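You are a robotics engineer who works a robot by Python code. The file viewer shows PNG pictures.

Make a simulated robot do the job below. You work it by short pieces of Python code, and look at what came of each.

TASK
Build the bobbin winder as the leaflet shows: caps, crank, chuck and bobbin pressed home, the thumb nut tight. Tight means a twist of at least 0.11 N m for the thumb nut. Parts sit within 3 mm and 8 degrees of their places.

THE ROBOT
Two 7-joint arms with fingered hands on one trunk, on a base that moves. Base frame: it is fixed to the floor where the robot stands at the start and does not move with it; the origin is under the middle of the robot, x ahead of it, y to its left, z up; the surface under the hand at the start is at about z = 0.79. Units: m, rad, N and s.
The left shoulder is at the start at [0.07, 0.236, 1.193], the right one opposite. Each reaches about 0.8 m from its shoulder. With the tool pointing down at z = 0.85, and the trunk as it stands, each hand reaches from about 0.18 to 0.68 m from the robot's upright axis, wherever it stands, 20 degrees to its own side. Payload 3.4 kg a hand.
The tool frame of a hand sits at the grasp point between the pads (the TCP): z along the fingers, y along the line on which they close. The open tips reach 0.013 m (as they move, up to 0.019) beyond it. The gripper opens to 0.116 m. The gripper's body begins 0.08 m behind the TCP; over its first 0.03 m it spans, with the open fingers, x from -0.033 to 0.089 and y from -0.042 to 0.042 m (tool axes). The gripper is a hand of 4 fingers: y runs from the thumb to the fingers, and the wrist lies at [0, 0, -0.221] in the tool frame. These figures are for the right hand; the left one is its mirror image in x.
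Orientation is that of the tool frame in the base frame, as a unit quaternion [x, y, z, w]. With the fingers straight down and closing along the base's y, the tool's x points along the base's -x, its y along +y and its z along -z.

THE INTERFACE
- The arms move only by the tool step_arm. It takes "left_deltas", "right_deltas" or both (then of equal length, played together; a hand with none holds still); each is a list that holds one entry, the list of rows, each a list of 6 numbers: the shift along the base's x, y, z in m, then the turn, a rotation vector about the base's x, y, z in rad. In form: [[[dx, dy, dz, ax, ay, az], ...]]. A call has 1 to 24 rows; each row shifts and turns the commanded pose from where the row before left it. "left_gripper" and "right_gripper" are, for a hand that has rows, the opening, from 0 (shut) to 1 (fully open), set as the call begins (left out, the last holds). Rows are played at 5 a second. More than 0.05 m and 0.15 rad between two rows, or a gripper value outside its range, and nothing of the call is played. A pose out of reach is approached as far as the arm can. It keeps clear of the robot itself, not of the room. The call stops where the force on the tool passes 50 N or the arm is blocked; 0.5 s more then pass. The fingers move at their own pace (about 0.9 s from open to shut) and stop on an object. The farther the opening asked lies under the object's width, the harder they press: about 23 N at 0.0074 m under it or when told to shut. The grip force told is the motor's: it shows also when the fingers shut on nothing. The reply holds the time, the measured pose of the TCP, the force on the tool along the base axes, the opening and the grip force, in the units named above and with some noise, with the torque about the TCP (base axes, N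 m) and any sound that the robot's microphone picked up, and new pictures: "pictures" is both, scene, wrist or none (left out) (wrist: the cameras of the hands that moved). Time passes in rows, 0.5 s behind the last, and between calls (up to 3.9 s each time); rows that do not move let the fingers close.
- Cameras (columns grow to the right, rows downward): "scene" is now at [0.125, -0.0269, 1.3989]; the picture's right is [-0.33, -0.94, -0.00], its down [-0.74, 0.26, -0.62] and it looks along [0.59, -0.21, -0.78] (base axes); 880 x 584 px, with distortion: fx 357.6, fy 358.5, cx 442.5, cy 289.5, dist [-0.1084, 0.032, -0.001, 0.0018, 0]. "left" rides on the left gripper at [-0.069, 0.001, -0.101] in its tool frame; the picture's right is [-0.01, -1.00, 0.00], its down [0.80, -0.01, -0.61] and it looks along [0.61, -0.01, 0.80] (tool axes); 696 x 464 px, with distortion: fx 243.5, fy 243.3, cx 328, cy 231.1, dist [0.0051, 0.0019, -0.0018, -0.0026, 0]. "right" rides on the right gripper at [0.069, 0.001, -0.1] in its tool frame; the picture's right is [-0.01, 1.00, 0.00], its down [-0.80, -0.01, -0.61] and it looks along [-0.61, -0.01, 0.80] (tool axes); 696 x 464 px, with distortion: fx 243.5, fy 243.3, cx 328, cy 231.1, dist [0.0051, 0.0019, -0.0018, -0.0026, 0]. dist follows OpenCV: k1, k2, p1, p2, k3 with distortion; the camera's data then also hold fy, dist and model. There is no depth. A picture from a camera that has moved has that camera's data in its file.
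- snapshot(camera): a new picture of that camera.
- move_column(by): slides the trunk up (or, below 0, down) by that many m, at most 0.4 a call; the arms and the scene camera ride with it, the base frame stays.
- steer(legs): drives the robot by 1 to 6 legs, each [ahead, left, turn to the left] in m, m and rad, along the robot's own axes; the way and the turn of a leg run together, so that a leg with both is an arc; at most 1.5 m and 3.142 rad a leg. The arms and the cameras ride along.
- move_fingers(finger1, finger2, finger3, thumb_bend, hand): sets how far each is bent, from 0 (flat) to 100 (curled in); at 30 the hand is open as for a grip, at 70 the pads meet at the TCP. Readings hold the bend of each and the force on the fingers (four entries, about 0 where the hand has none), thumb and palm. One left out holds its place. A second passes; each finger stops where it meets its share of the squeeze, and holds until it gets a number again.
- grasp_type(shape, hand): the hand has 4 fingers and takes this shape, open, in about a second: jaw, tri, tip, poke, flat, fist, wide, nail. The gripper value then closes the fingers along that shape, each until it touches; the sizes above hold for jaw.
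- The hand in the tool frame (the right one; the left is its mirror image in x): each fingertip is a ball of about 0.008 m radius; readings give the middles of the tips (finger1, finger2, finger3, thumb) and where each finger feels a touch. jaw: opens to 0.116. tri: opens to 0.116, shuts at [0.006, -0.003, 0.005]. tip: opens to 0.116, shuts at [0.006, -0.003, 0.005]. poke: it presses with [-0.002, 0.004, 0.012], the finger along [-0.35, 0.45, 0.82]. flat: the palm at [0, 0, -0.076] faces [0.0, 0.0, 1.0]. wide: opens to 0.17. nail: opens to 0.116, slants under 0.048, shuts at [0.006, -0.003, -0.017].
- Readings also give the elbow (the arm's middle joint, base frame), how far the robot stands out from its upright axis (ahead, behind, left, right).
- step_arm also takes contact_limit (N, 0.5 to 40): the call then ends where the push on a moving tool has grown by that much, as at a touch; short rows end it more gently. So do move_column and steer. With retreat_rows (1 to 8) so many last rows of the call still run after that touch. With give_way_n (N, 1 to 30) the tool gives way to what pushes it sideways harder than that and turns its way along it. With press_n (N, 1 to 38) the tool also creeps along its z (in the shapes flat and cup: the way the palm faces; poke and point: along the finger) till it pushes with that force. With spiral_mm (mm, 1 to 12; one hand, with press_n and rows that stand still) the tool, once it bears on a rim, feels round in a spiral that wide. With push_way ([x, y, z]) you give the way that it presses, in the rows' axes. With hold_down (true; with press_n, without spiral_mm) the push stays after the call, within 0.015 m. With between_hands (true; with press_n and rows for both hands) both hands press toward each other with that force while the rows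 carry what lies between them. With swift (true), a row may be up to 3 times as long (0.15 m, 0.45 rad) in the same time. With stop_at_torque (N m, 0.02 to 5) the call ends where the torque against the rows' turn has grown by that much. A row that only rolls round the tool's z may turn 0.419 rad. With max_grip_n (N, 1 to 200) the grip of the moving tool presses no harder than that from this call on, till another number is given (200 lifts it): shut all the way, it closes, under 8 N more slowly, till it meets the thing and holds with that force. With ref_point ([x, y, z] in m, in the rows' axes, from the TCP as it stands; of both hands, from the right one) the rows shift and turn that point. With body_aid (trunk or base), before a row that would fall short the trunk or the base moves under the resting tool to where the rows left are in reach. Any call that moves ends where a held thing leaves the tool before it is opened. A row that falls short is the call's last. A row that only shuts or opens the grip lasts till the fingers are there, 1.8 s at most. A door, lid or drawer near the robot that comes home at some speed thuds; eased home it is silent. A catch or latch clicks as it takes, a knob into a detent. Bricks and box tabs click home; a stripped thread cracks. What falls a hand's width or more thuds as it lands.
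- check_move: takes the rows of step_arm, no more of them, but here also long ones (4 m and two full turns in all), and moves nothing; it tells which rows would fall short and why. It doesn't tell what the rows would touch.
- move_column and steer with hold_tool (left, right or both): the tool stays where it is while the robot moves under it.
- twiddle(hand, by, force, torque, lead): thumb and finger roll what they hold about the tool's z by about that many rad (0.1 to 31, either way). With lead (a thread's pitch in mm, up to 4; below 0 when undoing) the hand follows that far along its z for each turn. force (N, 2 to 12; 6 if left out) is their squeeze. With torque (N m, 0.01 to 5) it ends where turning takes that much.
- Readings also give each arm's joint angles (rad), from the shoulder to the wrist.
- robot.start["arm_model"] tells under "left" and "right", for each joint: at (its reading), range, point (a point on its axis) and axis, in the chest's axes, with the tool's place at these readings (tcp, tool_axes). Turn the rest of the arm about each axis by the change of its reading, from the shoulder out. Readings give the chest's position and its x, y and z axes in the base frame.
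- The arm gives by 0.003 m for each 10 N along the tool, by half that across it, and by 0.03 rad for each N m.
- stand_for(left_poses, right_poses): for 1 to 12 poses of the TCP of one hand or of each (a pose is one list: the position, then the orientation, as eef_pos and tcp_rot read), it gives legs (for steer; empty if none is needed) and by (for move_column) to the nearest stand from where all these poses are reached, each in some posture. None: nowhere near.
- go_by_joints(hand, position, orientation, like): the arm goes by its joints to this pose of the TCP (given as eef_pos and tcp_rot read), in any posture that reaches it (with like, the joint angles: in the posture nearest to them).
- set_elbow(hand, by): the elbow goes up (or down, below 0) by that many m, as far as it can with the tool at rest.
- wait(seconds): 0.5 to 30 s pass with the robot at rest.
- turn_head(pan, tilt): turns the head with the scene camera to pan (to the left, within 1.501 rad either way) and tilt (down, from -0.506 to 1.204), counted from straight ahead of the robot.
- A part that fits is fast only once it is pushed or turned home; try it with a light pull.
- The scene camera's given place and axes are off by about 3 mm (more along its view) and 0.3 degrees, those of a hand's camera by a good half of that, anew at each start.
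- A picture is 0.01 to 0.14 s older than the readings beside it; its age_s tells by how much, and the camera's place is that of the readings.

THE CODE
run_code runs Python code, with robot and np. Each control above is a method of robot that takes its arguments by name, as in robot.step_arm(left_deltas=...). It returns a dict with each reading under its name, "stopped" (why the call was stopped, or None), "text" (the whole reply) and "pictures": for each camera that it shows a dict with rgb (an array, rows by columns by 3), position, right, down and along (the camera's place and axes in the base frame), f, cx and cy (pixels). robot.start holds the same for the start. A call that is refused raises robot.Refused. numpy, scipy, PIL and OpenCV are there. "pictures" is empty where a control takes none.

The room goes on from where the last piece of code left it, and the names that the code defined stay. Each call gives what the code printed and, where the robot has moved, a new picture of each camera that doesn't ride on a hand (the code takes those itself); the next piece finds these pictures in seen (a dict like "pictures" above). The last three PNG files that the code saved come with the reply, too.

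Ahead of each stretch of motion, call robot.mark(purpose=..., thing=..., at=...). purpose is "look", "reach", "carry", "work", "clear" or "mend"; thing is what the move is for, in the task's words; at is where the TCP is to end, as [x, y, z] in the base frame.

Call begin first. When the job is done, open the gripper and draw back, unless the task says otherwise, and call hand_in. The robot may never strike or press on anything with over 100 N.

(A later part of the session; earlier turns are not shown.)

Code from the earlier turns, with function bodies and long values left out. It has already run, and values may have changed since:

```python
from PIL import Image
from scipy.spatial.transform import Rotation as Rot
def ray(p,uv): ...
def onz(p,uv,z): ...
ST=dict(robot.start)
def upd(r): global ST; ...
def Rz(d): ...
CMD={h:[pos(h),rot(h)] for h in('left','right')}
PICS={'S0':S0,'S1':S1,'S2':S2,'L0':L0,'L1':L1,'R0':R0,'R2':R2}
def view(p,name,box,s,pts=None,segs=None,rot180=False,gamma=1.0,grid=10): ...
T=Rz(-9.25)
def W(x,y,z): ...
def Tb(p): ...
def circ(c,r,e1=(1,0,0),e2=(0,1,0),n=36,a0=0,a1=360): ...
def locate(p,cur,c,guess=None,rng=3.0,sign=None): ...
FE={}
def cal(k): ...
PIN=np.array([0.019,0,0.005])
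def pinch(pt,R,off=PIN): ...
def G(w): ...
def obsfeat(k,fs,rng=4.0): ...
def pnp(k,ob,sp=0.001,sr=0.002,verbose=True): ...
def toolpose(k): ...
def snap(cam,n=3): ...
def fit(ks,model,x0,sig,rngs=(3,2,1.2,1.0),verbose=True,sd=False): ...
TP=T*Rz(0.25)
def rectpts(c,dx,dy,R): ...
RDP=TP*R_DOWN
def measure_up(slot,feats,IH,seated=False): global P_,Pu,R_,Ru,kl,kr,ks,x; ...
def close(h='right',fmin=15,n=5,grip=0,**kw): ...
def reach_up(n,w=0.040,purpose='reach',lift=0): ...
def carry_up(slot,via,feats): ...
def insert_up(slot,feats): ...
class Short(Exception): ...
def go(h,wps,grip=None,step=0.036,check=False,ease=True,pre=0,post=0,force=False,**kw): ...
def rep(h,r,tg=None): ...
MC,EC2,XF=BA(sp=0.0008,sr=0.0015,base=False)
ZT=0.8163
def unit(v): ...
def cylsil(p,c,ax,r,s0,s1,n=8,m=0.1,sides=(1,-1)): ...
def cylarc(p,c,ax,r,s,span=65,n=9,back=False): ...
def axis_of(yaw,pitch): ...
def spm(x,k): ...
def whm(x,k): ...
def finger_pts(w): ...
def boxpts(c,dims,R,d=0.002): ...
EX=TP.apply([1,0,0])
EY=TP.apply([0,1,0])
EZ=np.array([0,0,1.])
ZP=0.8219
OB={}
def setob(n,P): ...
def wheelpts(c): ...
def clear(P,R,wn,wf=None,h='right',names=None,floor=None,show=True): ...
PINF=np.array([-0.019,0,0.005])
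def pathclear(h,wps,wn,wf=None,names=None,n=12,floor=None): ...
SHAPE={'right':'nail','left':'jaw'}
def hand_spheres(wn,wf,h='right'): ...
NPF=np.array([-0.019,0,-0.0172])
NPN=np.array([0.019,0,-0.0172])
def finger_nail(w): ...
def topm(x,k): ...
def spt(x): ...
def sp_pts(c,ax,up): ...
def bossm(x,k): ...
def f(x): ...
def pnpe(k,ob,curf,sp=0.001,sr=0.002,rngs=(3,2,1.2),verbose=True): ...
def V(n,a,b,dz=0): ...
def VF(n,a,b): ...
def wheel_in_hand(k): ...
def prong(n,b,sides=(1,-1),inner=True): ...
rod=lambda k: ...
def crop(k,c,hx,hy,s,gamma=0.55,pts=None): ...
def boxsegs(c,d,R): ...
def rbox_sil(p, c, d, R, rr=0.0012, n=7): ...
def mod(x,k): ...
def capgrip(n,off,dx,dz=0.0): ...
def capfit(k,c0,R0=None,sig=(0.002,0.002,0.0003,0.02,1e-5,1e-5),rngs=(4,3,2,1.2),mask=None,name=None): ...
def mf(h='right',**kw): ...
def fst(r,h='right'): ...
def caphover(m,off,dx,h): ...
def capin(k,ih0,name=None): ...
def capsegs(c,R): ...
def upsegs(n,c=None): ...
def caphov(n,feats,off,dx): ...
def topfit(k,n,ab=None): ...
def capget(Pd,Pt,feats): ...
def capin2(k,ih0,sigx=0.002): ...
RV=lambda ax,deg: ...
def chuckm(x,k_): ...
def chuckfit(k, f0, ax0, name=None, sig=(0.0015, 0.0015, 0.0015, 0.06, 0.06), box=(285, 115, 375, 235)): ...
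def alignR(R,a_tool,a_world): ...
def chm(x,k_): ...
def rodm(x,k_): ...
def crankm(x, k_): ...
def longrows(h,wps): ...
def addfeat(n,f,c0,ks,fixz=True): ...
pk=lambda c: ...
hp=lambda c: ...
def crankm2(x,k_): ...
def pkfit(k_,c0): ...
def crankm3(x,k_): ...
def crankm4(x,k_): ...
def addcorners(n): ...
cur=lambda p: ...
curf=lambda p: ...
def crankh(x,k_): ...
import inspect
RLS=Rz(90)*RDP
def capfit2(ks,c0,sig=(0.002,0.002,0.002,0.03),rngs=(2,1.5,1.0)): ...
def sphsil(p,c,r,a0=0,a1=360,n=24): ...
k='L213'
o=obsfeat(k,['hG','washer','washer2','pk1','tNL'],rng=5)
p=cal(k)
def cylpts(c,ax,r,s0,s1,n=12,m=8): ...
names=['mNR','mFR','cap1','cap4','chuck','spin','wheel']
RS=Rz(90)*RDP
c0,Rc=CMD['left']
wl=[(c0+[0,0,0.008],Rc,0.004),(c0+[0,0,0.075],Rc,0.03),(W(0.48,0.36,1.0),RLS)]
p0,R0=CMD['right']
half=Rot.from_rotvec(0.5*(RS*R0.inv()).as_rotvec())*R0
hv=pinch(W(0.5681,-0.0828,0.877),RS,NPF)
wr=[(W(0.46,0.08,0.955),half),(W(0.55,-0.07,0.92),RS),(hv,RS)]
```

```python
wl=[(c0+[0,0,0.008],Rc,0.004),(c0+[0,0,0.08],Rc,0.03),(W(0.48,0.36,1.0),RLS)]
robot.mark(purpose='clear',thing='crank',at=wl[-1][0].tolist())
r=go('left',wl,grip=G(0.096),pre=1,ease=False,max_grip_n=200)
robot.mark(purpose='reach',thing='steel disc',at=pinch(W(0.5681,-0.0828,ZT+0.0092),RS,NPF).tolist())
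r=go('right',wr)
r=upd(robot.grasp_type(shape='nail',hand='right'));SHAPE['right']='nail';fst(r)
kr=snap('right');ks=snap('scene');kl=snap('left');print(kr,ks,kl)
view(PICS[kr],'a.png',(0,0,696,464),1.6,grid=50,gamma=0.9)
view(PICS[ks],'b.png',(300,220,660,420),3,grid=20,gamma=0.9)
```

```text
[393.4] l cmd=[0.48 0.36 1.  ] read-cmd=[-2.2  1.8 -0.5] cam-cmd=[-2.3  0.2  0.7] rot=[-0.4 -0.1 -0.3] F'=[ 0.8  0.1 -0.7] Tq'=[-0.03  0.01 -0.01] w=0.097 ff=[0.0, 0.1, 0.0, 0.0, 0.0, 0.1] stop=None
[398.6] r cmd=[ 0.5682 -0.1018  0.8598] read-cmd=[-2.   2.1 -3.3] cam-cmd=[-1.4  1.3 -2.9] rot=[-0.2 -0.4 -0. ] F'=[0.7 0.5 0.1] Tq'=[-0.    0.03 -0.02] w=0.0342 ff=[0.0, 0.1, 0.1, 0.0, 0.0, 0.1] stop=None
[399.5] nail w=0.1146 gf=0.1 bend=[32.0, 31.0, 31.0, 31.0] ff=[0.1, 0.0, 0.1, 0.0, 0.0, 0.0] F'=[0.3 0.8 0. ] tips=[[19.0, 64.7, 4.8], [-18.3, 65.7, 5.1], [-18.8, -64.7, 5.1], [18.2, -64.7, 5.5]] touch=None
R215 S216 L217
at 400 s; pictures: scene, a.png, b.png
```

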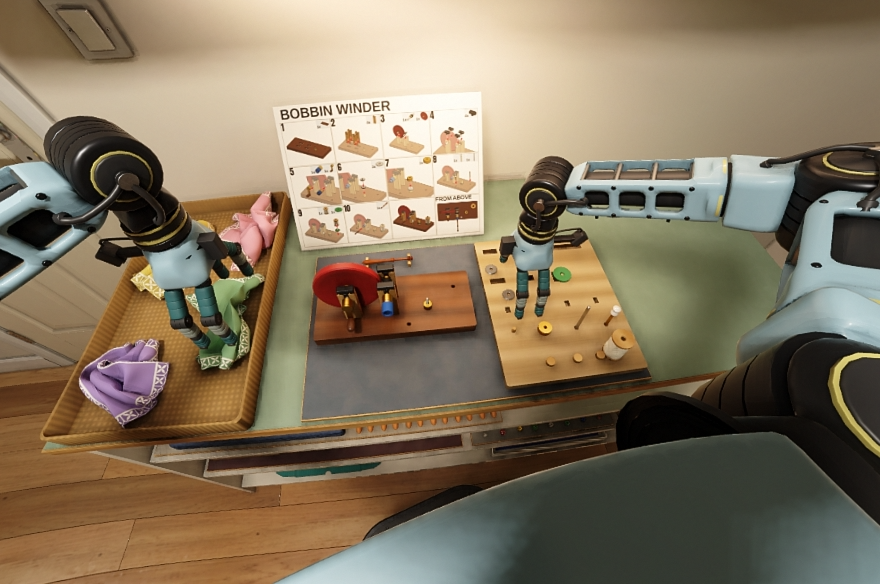

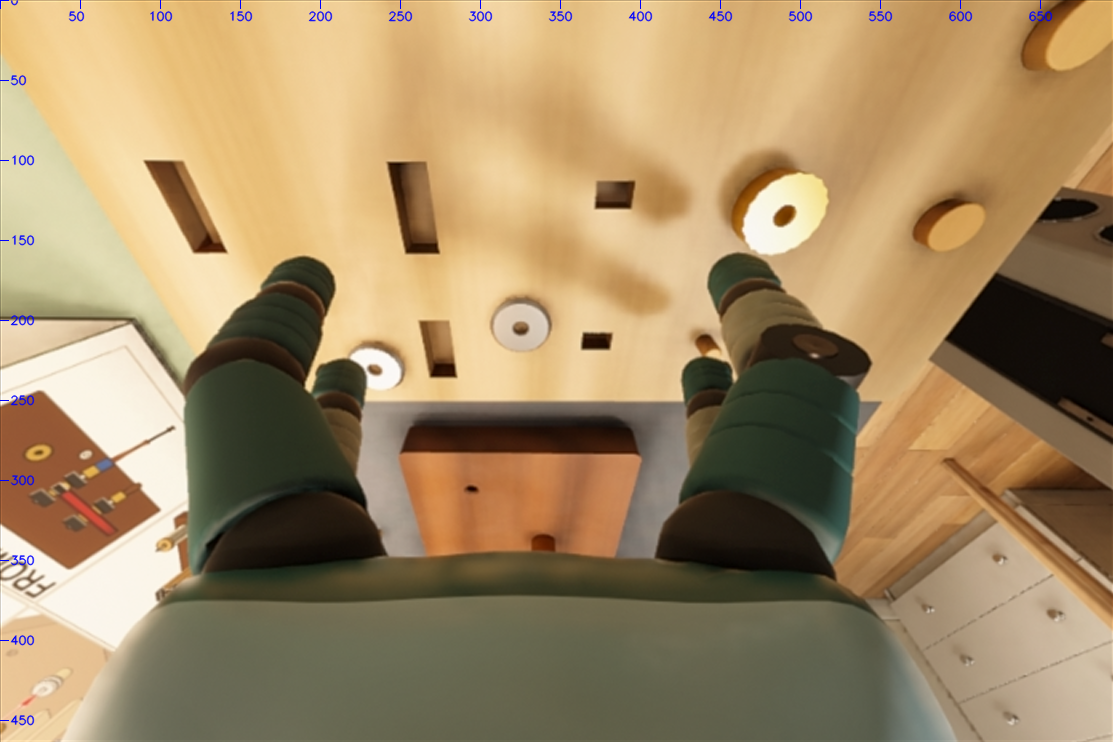

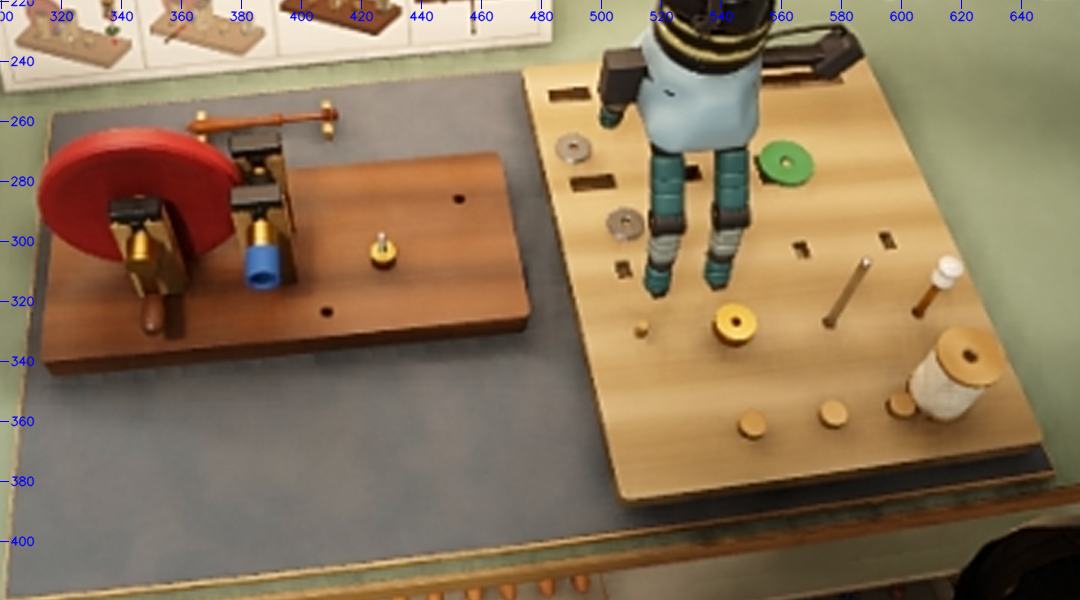

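```python
k='R215'
ob=obsfeat(k,['pk1','pk2','tNL','tNR','tFR','washer'],rng=5);pnp(k,ob,sp=0.002,sr=0.004)
ob=obsfeat(k,['pk1','pk2','tNL','tNR','tFR'],rng=3);pnp(k,ob,sp=0.002,sr=0.004)
p=cal(k);P,R=toolpose(k);print(Tb(P),np.degrees(Tb((R*RS.inv()).as_rotvec())))
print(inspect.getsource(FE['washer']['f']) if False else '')
def discfit(k,c0,r0=0.0125,a0=0,a1=360,fixr=False):
    x=fit([k],lambda x,k_:circ(np.array([x[0],x[1],c0[2]]),x[2],EX,EY,36,a0,a1),[c0[0],c0[1],r0],[0.002,0.002,1e-5 if fixr else 0.001]);return np.array([x[0],x[1],c0[2]]),x[2]
a=view(p,None,(300,178,352,226),14,grid=10,gamma=1.3,segs=[circ(XF['washer'],0.0125)[0],circ(XF['washer']*[1,1,0]+[0,0,ZT],0.0125)[0]])
b=view(p,None,(450,95,525,170),672/75,grid=10,gamma=1.5,segs=[circ(XF['nut'],0.012)[0],circ(XF['nut']*[1,1,0]+[0,0,ZT],0.012)[0]])
Image.fromarray(np.hstack([a,b[:672]])).save('a.png')
```

```text
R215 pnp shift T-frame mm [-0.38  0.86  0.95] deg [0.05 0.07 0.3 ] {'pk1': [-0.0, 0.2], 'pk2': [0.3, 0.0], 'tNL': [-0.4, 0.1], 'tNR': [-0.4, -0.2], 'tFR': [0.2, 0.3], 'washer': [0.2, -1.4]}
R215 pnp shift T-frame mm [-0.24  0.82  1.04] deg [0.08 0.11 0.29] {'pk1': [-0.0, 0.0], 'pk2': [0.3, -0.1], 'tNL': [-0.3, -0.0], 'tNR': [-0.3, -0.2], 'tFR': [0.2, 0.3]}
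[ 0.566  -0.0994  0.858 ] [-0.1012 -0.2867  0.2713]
at 400 s; pictures: a.png
```

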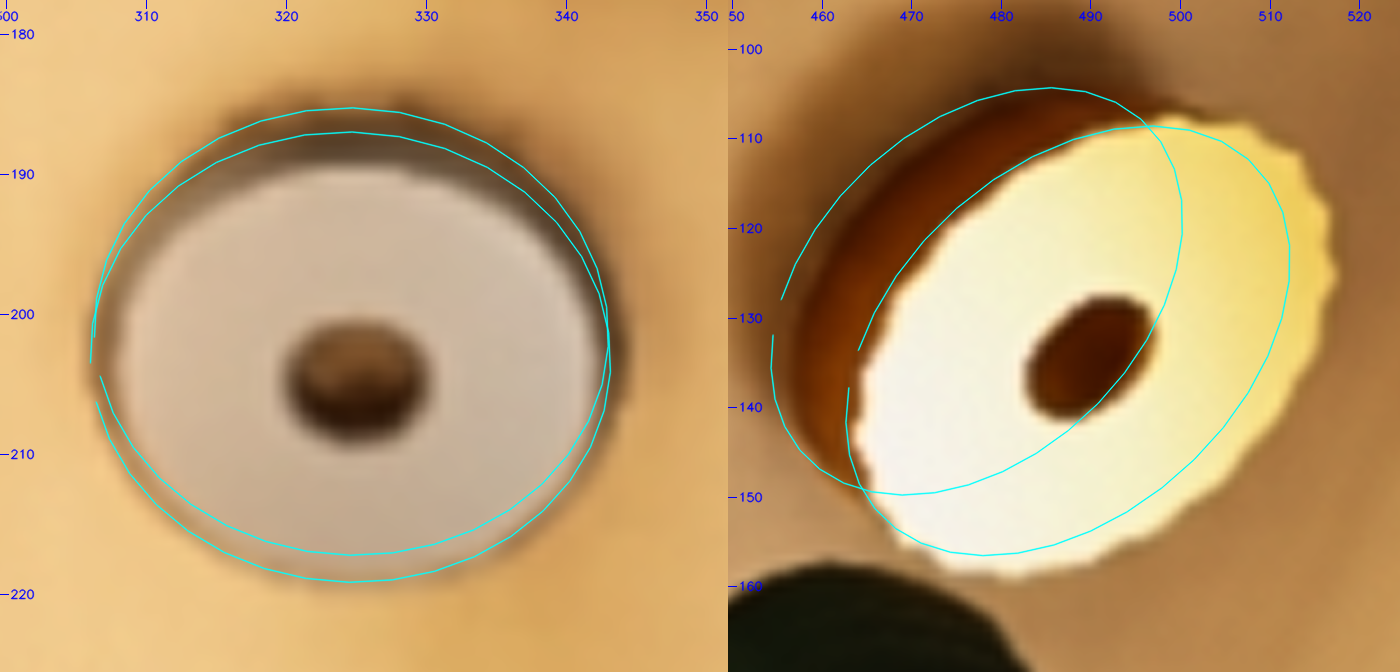

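```python
D1=W(0.5677,-0.0823,ZT)
c0,Rc=CMD['right'];dR=RS*R.inv()
tg=pinch(D1+[0,0,0.0092+0.004],RS,NPF)
tgt=c0+(tg-P)
r=go('right',[(tgt+[0,0,0.02],dR*Rc,0.009),(tgt,dR*Rc,0.01)],grip=G(0.035),ease=False,pre=1,post=1)
fst(r)
k=snap('right');print(k)
ob=obsfeat(k,['pk1','pk2','tNL','tNR','tFR'],rng=4);pnp(k,ob,sp=0.002,sr=0.004)
p=cal(k);P,R=toolpose(k);print(Tb(P),np.degrees(Tb((R*RS.inv()).as_rotvec())),'pinch',Tb(P+R.apply(NPF)))
view(p,'a.png',(200,140,460,330),4,grid=20,gamma=1.0,segs=[circ(D1+[0,0,0.004],0.0115)[0]],pts=[P+R.apply(t) for t in ST['right_fingertips']])
```

```text
[402.8] r cmd=[ 0.5699 -0.1037  0.8141] read-cmd=[-1.   2.4 -0.6] cam-cmd=[0.3 2.2 0.3] rot=[ 0.2 -0.5  0.3] F'=[ 0.3 -0.1  0. ] Tq'=[-0.02  0.02 -0.01] w=0.0347 ff=[0.0, 0.0, 0.0, 0.0, 0.0, 0.0] stop=None
[402.8] nail w=0.0347 gf=0.1 bend=[62.0, 62.0, 62.0, 48.0] ff=[0.0, 0.0, 0.0, 0.0, 0.0, 0.0] F'=[ 0.3 -0.1  0. ] tips=[[18.8, 24.4, -16.6], [-18.6, 24.9, -16.8], [-18.5, -24.5, -16.7], [18.8, -25.9, -16.9]] touch=None
R218
R218 pnp shift T-frame mm [-0.86  0.73  0.58] deg [-0.09  0.09  0.27] {'pk1': [-6.3, 0.2], 'pk2': [0.6, -0.1], 'tNL': [0.0, -0.3], 'tNR': [-0.2, -0.2], 'tFR': [0.1, 0.4]}
[ 0.5689 -0.1009  0.8148] [ 0.1905 -0.0756  0.3402] pinch [ 0.5687 -0.082   0.8321]
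at 403 s; pictures: scene, a.png
```

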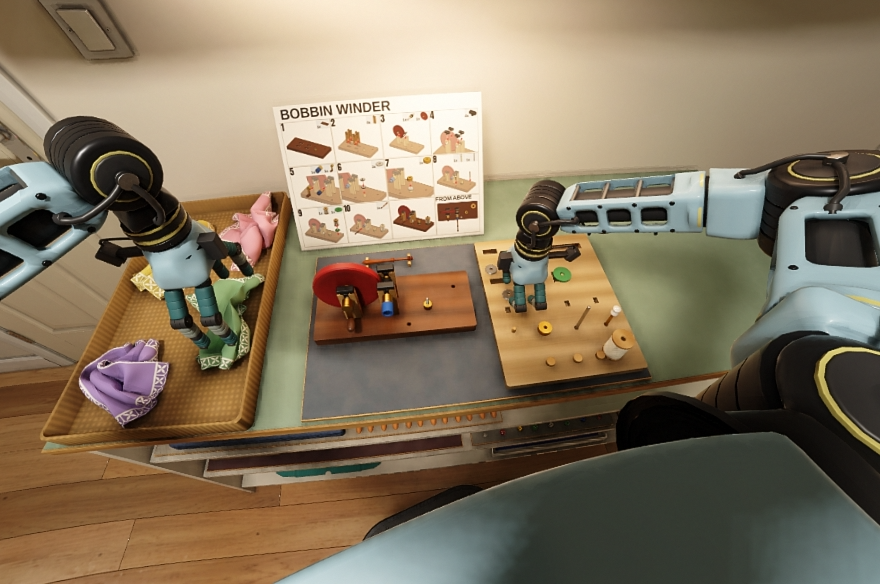

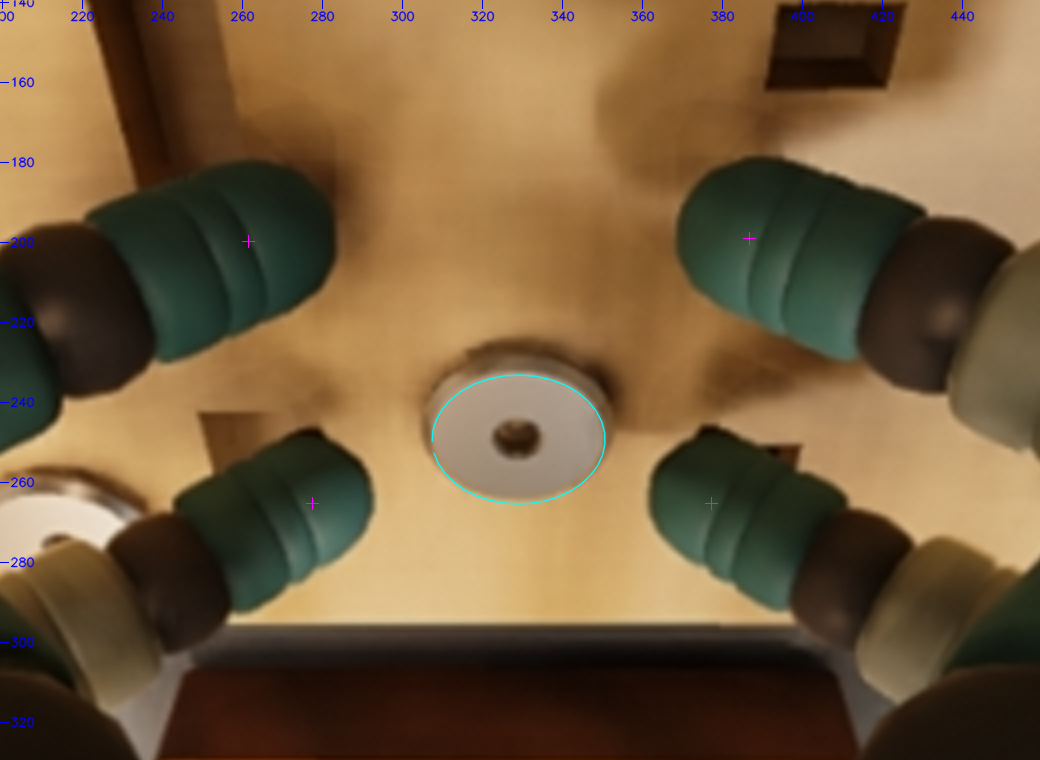

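```python
c0,Rc=CMD['right']
r=go('right',[(c0+T.apply([-0.0009,-0.0002,-0.005]),Rc,0.0025)],ease=False)
r=go('right',[],pre=4,press_n=3)
fst(r)
r=go('right',[],pre=6,grip=0,max_grip_n=5,press_n=3)
fst(r)
k=snap('right');print(k)
view(PICS[k],'a.png',(240,160,420,310),6,grid=20,gamma=0.9)
```

```text
[403.9] r cmd=[ 0.569  -0.1039  0.8091] read-cmd=[-1.6  0.  -1.6] cam-cmd=[-1.5  1.6  0.5] rot=[ 0.2 -0.5  0.3] F'=[0.9 1.  1.1] Tq'=[ 0.01 -0.02  0.  ] w=0.0347 ff=[0.0, 0.1, 0.0, 0.0, 0.1, 0.1] stop=None
[404.9] r cmd=[ 0.569  -0.1039  0.8091] read-cmd=[-1.8  1.5 -0.8] cam-cmd=[-1.1  2.7 -1. ] rot=[ 0.2 -0.4  0.3] F'=[ 0.5 -0.2  4.2] Tq'=[-0.03  0.05 -0.05] w=0.0346 ff=[1.7, 1.0, 0.5, 0.0, 0.7, 0.0] stop=None
[404.9] nail w=0.0346 gf=0.0 bend=[62.0, 62.0, 62.0, 48.0] ff=[1.7, 1.0, 0.5, 0.0, 0.7, 0.0] F'=[ 0.5 -0.2  4.2] tips=[[18.8, 24.4, -16.6], [-18.6, 24.9, -16.8], [-18.5, -24.5, -16.7], [18.8, -25.9, -16.9]] touch=[[0.0203, 0.0239, -0.0088], [-0.0172, 0.0243, -0.0078], [-0.0158, -0.024, -0.0084], [0.0206, -0.0237, -0.008]]
[407.2] r cmd=[ 0.5676 -0.1018  0.8082] read-cmd=[-0.6 -2.3 -1.5] cam-cmd=[ 0.6 -1.5 -1.8] rot=[ 0.1 -0.2  0. ] F'=[ 0.4 -0.8  1.3] Tq'=[0.06 0.01 0.01] w=0.0045 ff=[0.0, 4.5, 4.1, 0.0, 0.0, 0.0] stop=stopped in row 6 (right hand): the held thing left the tool; the comma
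[407.2] nail w=0.0045 gf=5.4 bend=[76.0, 71.0, 71.0, 54.0] ff=[0.0, 4.5, 4.1, 0.0, 0.0, 0.0] F'=[ 0.4 -0.8  1.3] tips=[[19.4, 6.8, -19.2], [-18.8, 15.1, -17.7], [-18.9, -16.1, -17.3], [19.0, -6.3, -17.7]] touch=[None, [-0.0191, 0.0105, -0.0118], [-0.0208, -0.0128, -0.0111], None]
R219
at 407 s; pictures: scene, a.png
```

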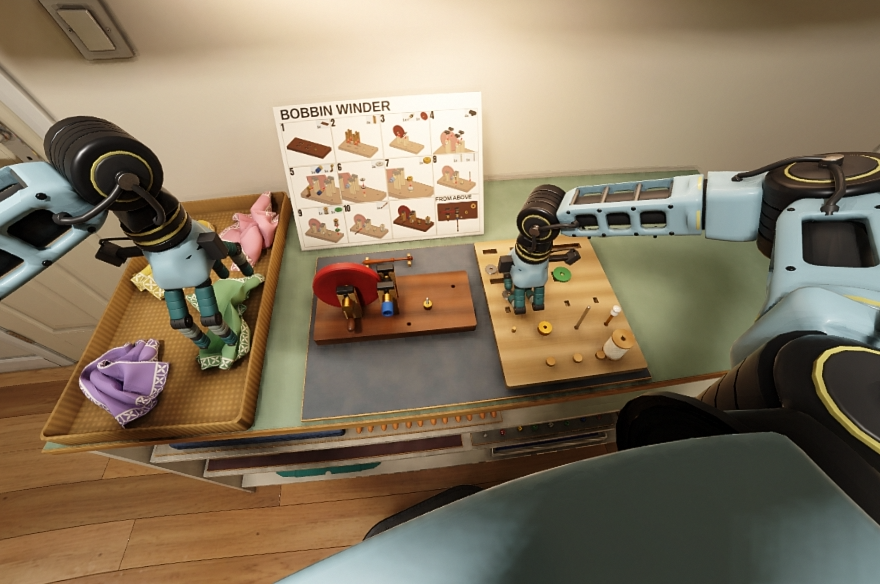

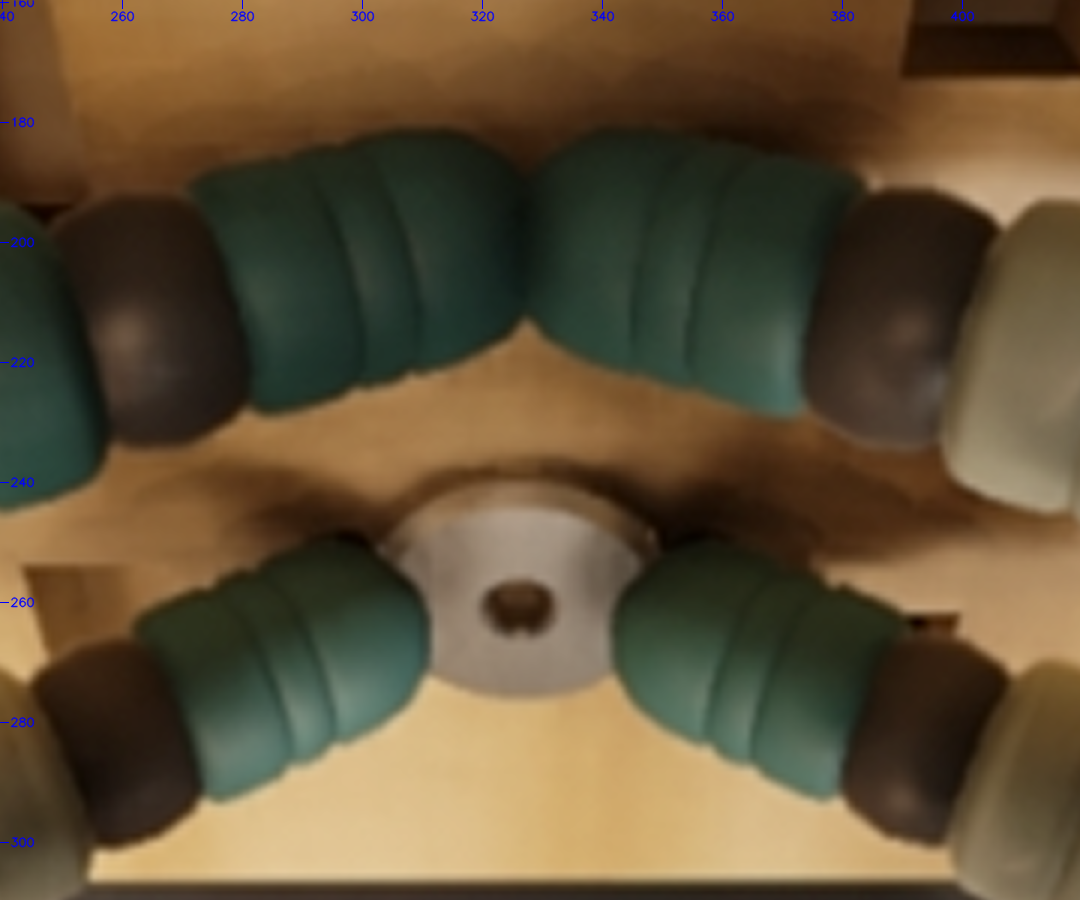

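```python
print(r['stopped'])
c0,Rc=CMD['right']
robot.mark(purpose='carry',thing='steel disc',at=pinch(W(0.5545,0.077,0.8338+0.0092),RS,NPF).tolist())
r=go('right',[(c0+[0,0,0.016],Rc,0.008)],ease=False,post=1)
fst(r)
k=snap('right');print(k)
view(PICS[k],'a.png',(240,160,420,310),6,grid=20,gamma=0.9)
```

```text
stopped in row 6 (right hand): the held thing left the tool; the commanded pose is now the measured one
[408.3] r cmd=[ 0.5676 -0.1037  0.8225] read-cmd=[ 0.4  0.5 -0. ] cam-cmd=[0.7 0.7 1.9] rot=[0.  0.  0.1] F'=[-0.7 -0.3 -0.3] Tq'=[-0.    0.01 -0.02] w=0.004 ff=[0.0, 4.4, 4.2, 0.0, 0.0, 0.0] stop=None
[408.3] nail w=0.004 gf=4.7 bend=[76.0, 71.0, 71.0, 54.0] ff=[0.0, 4.4, 4.2, 0.0, 0.0, 0.0] F'=[-0.7 -0.3 -0.3] tips=[[19.4, 6.8, -19.2], [-18.8, 15.1, -17.7], [-18.9, -15.8, -17.9], [19.0, -6.3, -17.7]] touch=[None, [-0.0182, 0.0123, -0.0107], [-0.0216, -0.0118, -0.0116], None]
R220
at 408 s; pictures: scene, a.png
```

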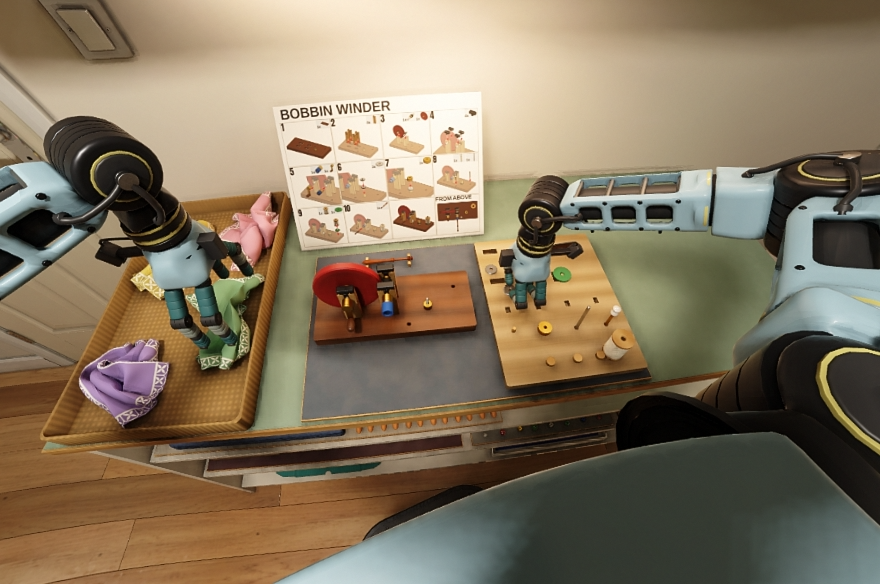

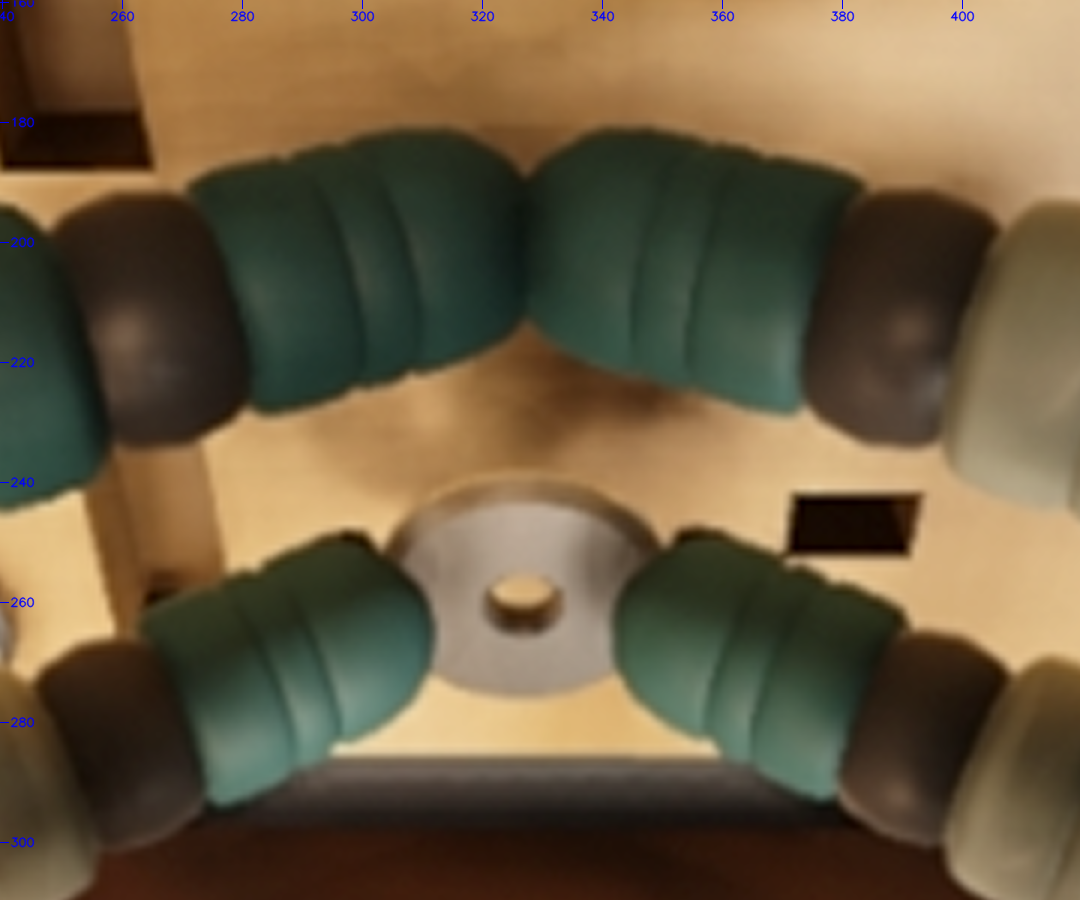

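```python
def intool(k,uv,zt):
    p=cal(k);P,R=toolpose(k);o,d=ray(p,uv);o=R.inv().apply(o-P);d=R.inv().apply(d);return o+d*(zt-o[2])/d[2]
IHD=intool('R220',(326.8,260.3),-0.0123);print(IHD)
IHB=IHD+[0,0,0.004]
STUD=W(0.5548,0.0772,0.8505)
c0,Rc=CMD['right']
tgt=pinch(STUD+[0,0,0.005],RS,IHB)+T.apply([0.0005,-0.0015,0.0])
wps=[(c0+T.apply([0,0.03,0.015]),Rc),(tgt+T.apply([0,-0.04,0.002]),Rc),(tgt,Rc,0.02)]
print(pathclear('right',wps,0.0,0.016))
r=go('right',wps,post=1);fst(r)
k=snap('right');print(k)
view(PICS[k],'a.png',(240,160,420,310),6,grid=20,gamma=0.9)
view(PICS[k],'b.png',(0,0,696,464),1.5,grid=50,gamma=0.9)
```

```text
[-0.0194 -0.0002 -0.0123]
{'disc1': 11.8, 'stud': 11.1}
[410.6] r cmd=[0.5552 0.0563 0.8472] read-cmd=[-0.7  2.1 -0.5] cam-cmd=[1.1 0.1 0.1] rot=[-0.  -0.1 -0. ] F'=[ 0.3  1.3 -0.5] Tq'=[ 0.01 -0.01 -0.02] w=0.004 ff=[0.1, 4.6, 4.4, 0.0, 0.0, 0.0] stop=None
[410.6] nail w=0.004 gf=5.3 bend=[76.0, 71.0, 71.0, 54.0] ff=[0.1, 4.6, 4.4, 0.0, 0.0, 0.0] F'=[ 0.3  1.3 -0.5] tips=[[19.4, 6.8, -19.2], [-18.8, 15.1, -17.7], [-18.9, -15.8, -17.9], [19.0, -6.3, -17.7]] touch=[None, [-0.0186, 0.0116, -0.0095], [-0.0207, -0.0122, -0.0114], None]
R221
at 411 s; pictures: scene, a.png, b.png
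```

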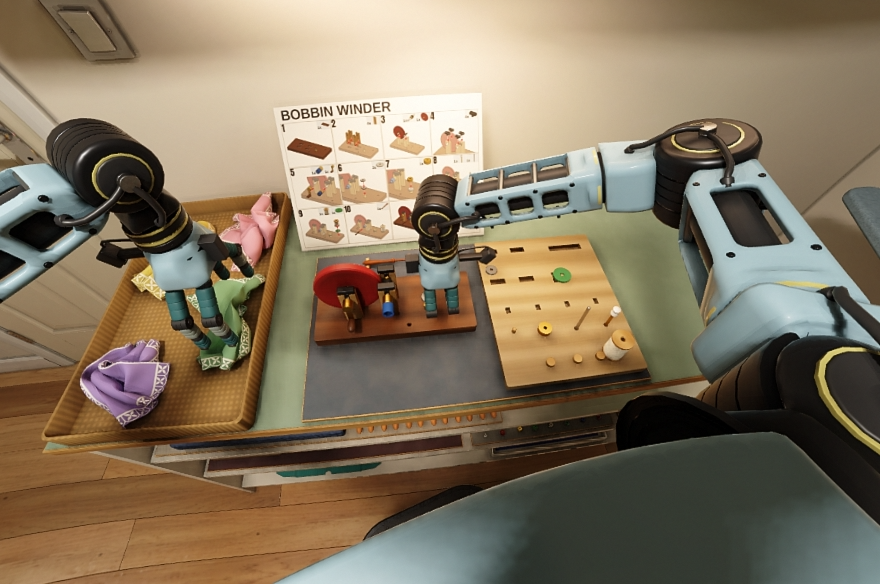

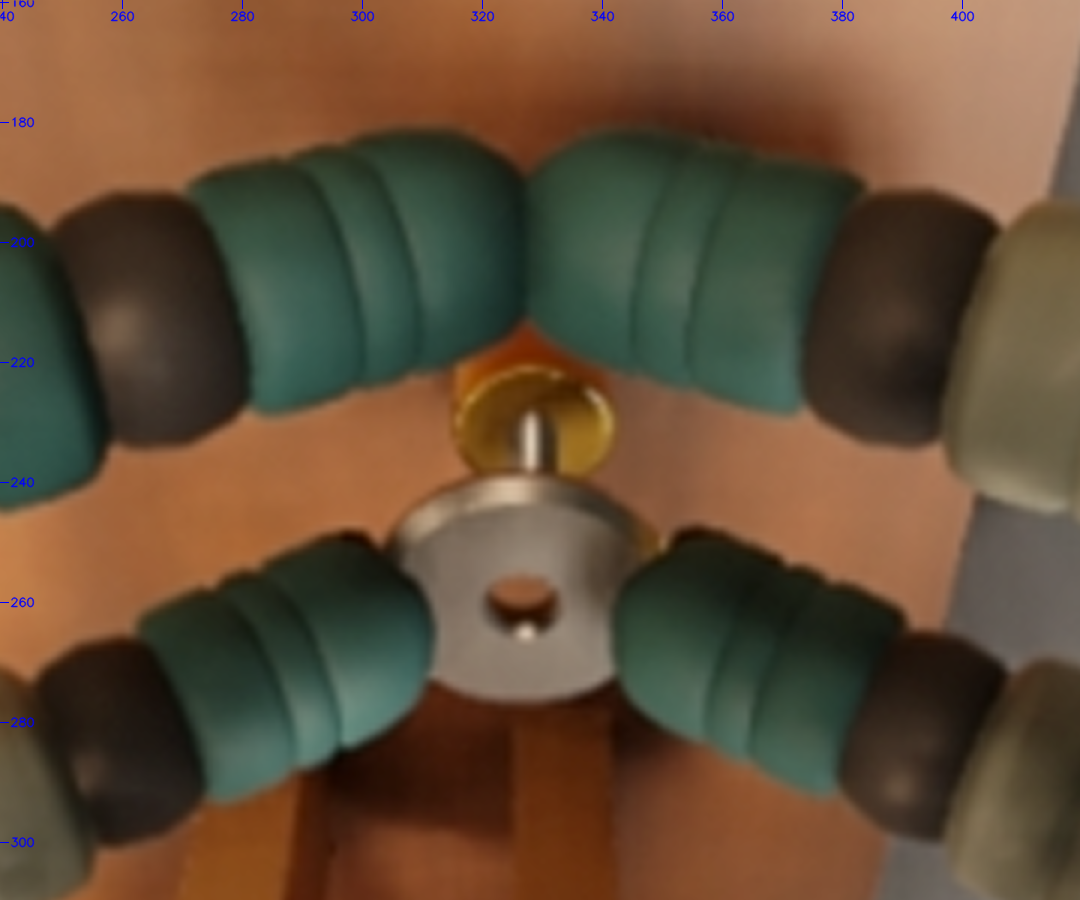

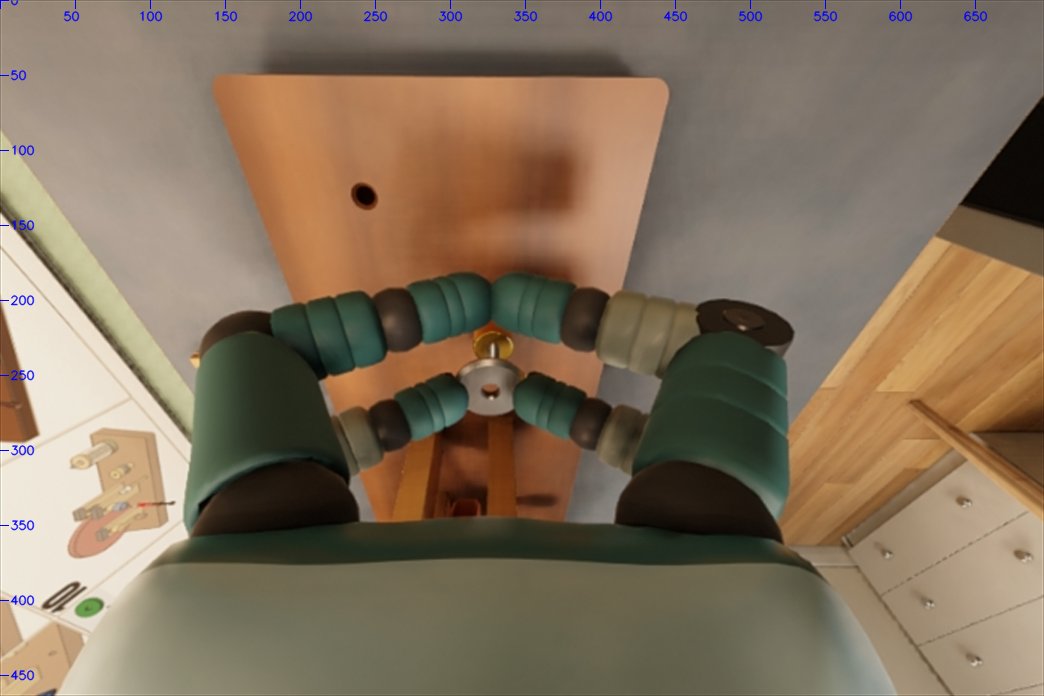

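```python
k='R221'
def bossobs(k,uv0=None,a0=0,a1=360):
    p=cal(k);c=XF['boss'];return locate(p,circ(c,0.0078,EX,EY,30,a0,a1),c,guess=uv0,rng=2.5)
ob=obsfeat(k,['hS'],rng=5);b=bossobs(k,(328.5,231.5),150,390);print(ob,b)
ob['boss']=b[0];pnp(k,ob,sp=0.0015,sr=0.002)
p=cal(k);P,R=toolpose(k);print(Tb(P),np.degrees(Tb((R*RS.inv()).as_rotvec())))
hd=P+R.apply(intool(k,(326.8,260.5),-0.0123));print('hole',Tb(hd),'boss',Tb(XF['boss']))
view(p,'a.png',(295,205,365,285),12,grid=10,gamma=0.8,segs=[circ(XF['boss'],0.0078)[0],circ(hd,0.0035)[0],circ(hd,0.0115)[0],circ(XF['boss']*[1,1,0]+[0,0,0.8505],0.0025)[0]])
```

```text
{'hS': array([242.4376, 130.6724])} (array([328.6056, 232.5125]), 0.46677794888252977, np.float64(0.4171831277445926))
R221 pnp shift T-frame mm [-0.85  0.79 -1.29] deg [-0.02 -0.03  0.1 ] {'hS': [-0.3, 0.4], 'boss': [0.4, -0.8]}
[0.5554 0.0572 0.846 ] [ 0.2926 -0.3339  0.0619]
hole [0.5554 0.0766 0.8584] boss [0.5544 0.077  0.8338]
at 411 s; pictures: a.png
```

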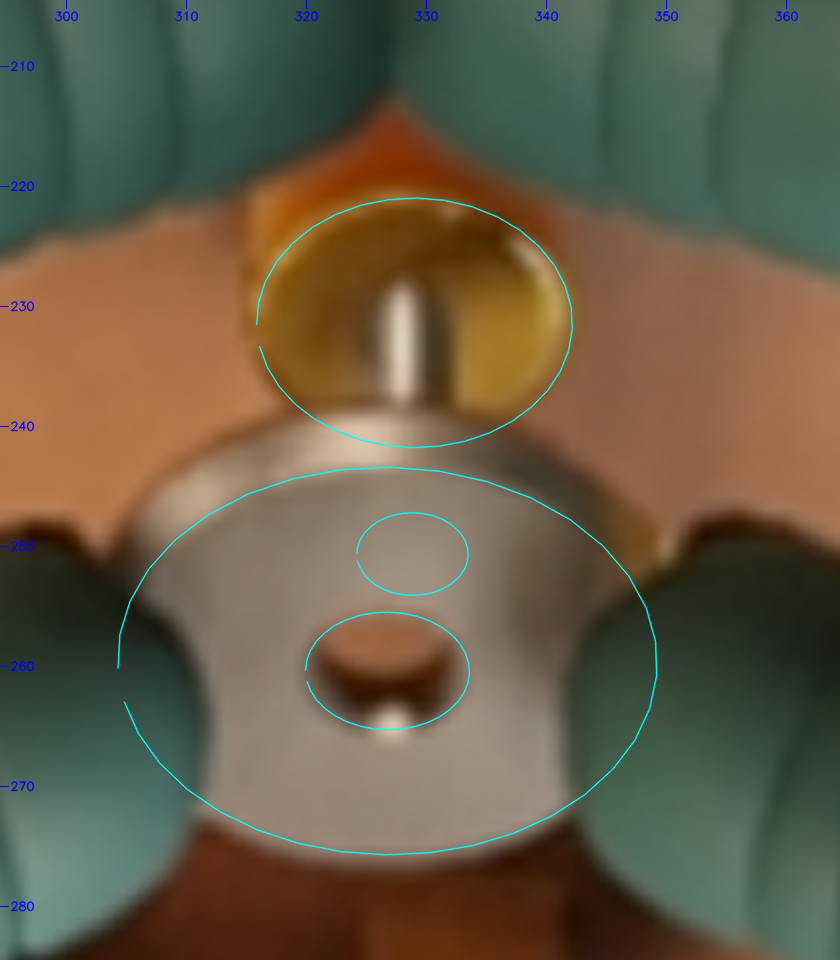

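```python
c0,Rc=CMD['right']
a=c0+T.apply([-0.0007,0.0004,-0.002])
r=go('right',[(a,Rc,0.002),(a+[0,0,-0.007],Rc,0.002)],ease=False,post=1,contact_limit=2);fst(r)
k=snap('right');print(k)
view(PICS[k],'a.png',(285,205,375,295),10,grid=10,gamma=0.8)
```

```text
[412.7] r cmd=[0.5545 0.0567 0.8382] read-cmd=[-0.8 -1.  -0.9] cam-cmd=[-0.3 -0.  -0.3] rot=[-0.2 -0.   0.1] F'=[-0.2  0.6  0.3] Tq'=[-0.03 -0.   -0.01] w=0.0039 ff=[0.0, 4.8, 4.4, 0.0, 0.0, 0.1] stop=None
[412.7] nail w=0.0039 gf=6.6 bend=[76.0, 71.0, 71.0, 54.0] ff=[0.0, 4.8, 4.4, 0.0, 0.0, 0.1] F'=[-0.2  0.6  0.3] tips=[[19.4, 6.8, -19.2], [-18.3, 14.5, -18.0], [-18.9, -15.8, -17.9], [19.0, -6.3, -17.7]] touch=[None, [-0.0197, 0.0108, -0.0117], [-0.0206, -0.0114, -0.0102], None]
R222
at 413 s; pictures: scene, a.png
```

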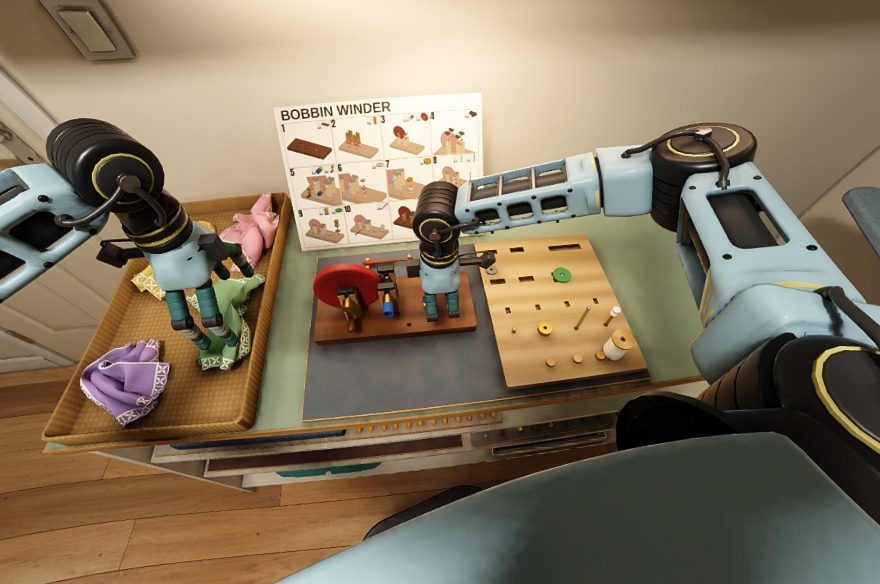

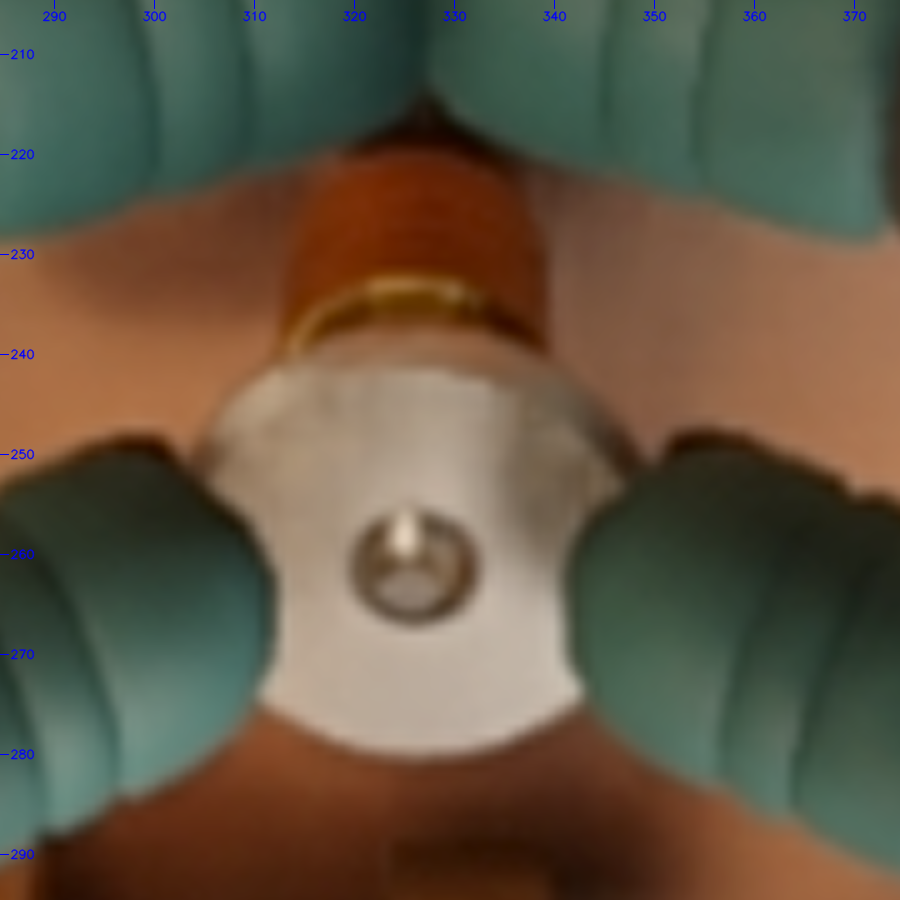

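```python
c0,Rc=CMD['right']
r=go('right',[(c0+[0,0,-0.0105],Rc,0.003)],ease=False,contact_limit=2.5)
print('tray left edge',Tb(onz(cal('R215'),(300,250.5),ZT)))
c0,Rc=CMD['right']
robot.mark(purpose='clear',thing='steel disc',at=(c0+[0,0,0.035]).tolist())
r=go('right',[(c0+[0,0,0.004],Rc,0.002),(c0+[0,0,0.032],Rc,0.014)],grip=G(0.032),pre=1,ease=False,max_grip_n=200)
k=snap('right');print(k)
view(PICS[k],'a.png',(270,180,390,290),8,grid=10,gamma=0.8)
```

```text
[414.1] r cmd=[0.5545 0.0567 0.8277] read-cmd=[-2.3 -1.3 -0.5] cam-cmd=[ 0.8 -0.1 -1.2] rot=[-0.1  0.   0. ] F'=[-0.5 -0.7  1.6] Tq'=[-0.01 -0.01 -0.01] w=0.0039 ff=[0.0, 4.9, 4.8, 0.0, 0.0, 0.1] stop=None
tray left edge [ 0.5879 -0.0384  0.8163]
[416.7] r cmd=[0.5545 0.0567 0.8597] read-cmd=[-1.4  0.3 -1.3] cam-cmd=[ 0.1 -0.   0.9] rot=[0.  0.1 0. ] F'=[0.  0.5 0. ] Tq'=[-0.03  0.04 -0.02] w=0.032 ff=[0.0, 0.0, 0.0, 0.0, 0.0, 0.0] stop=None
R223
at 417 s; pictures: scene, a.png
```

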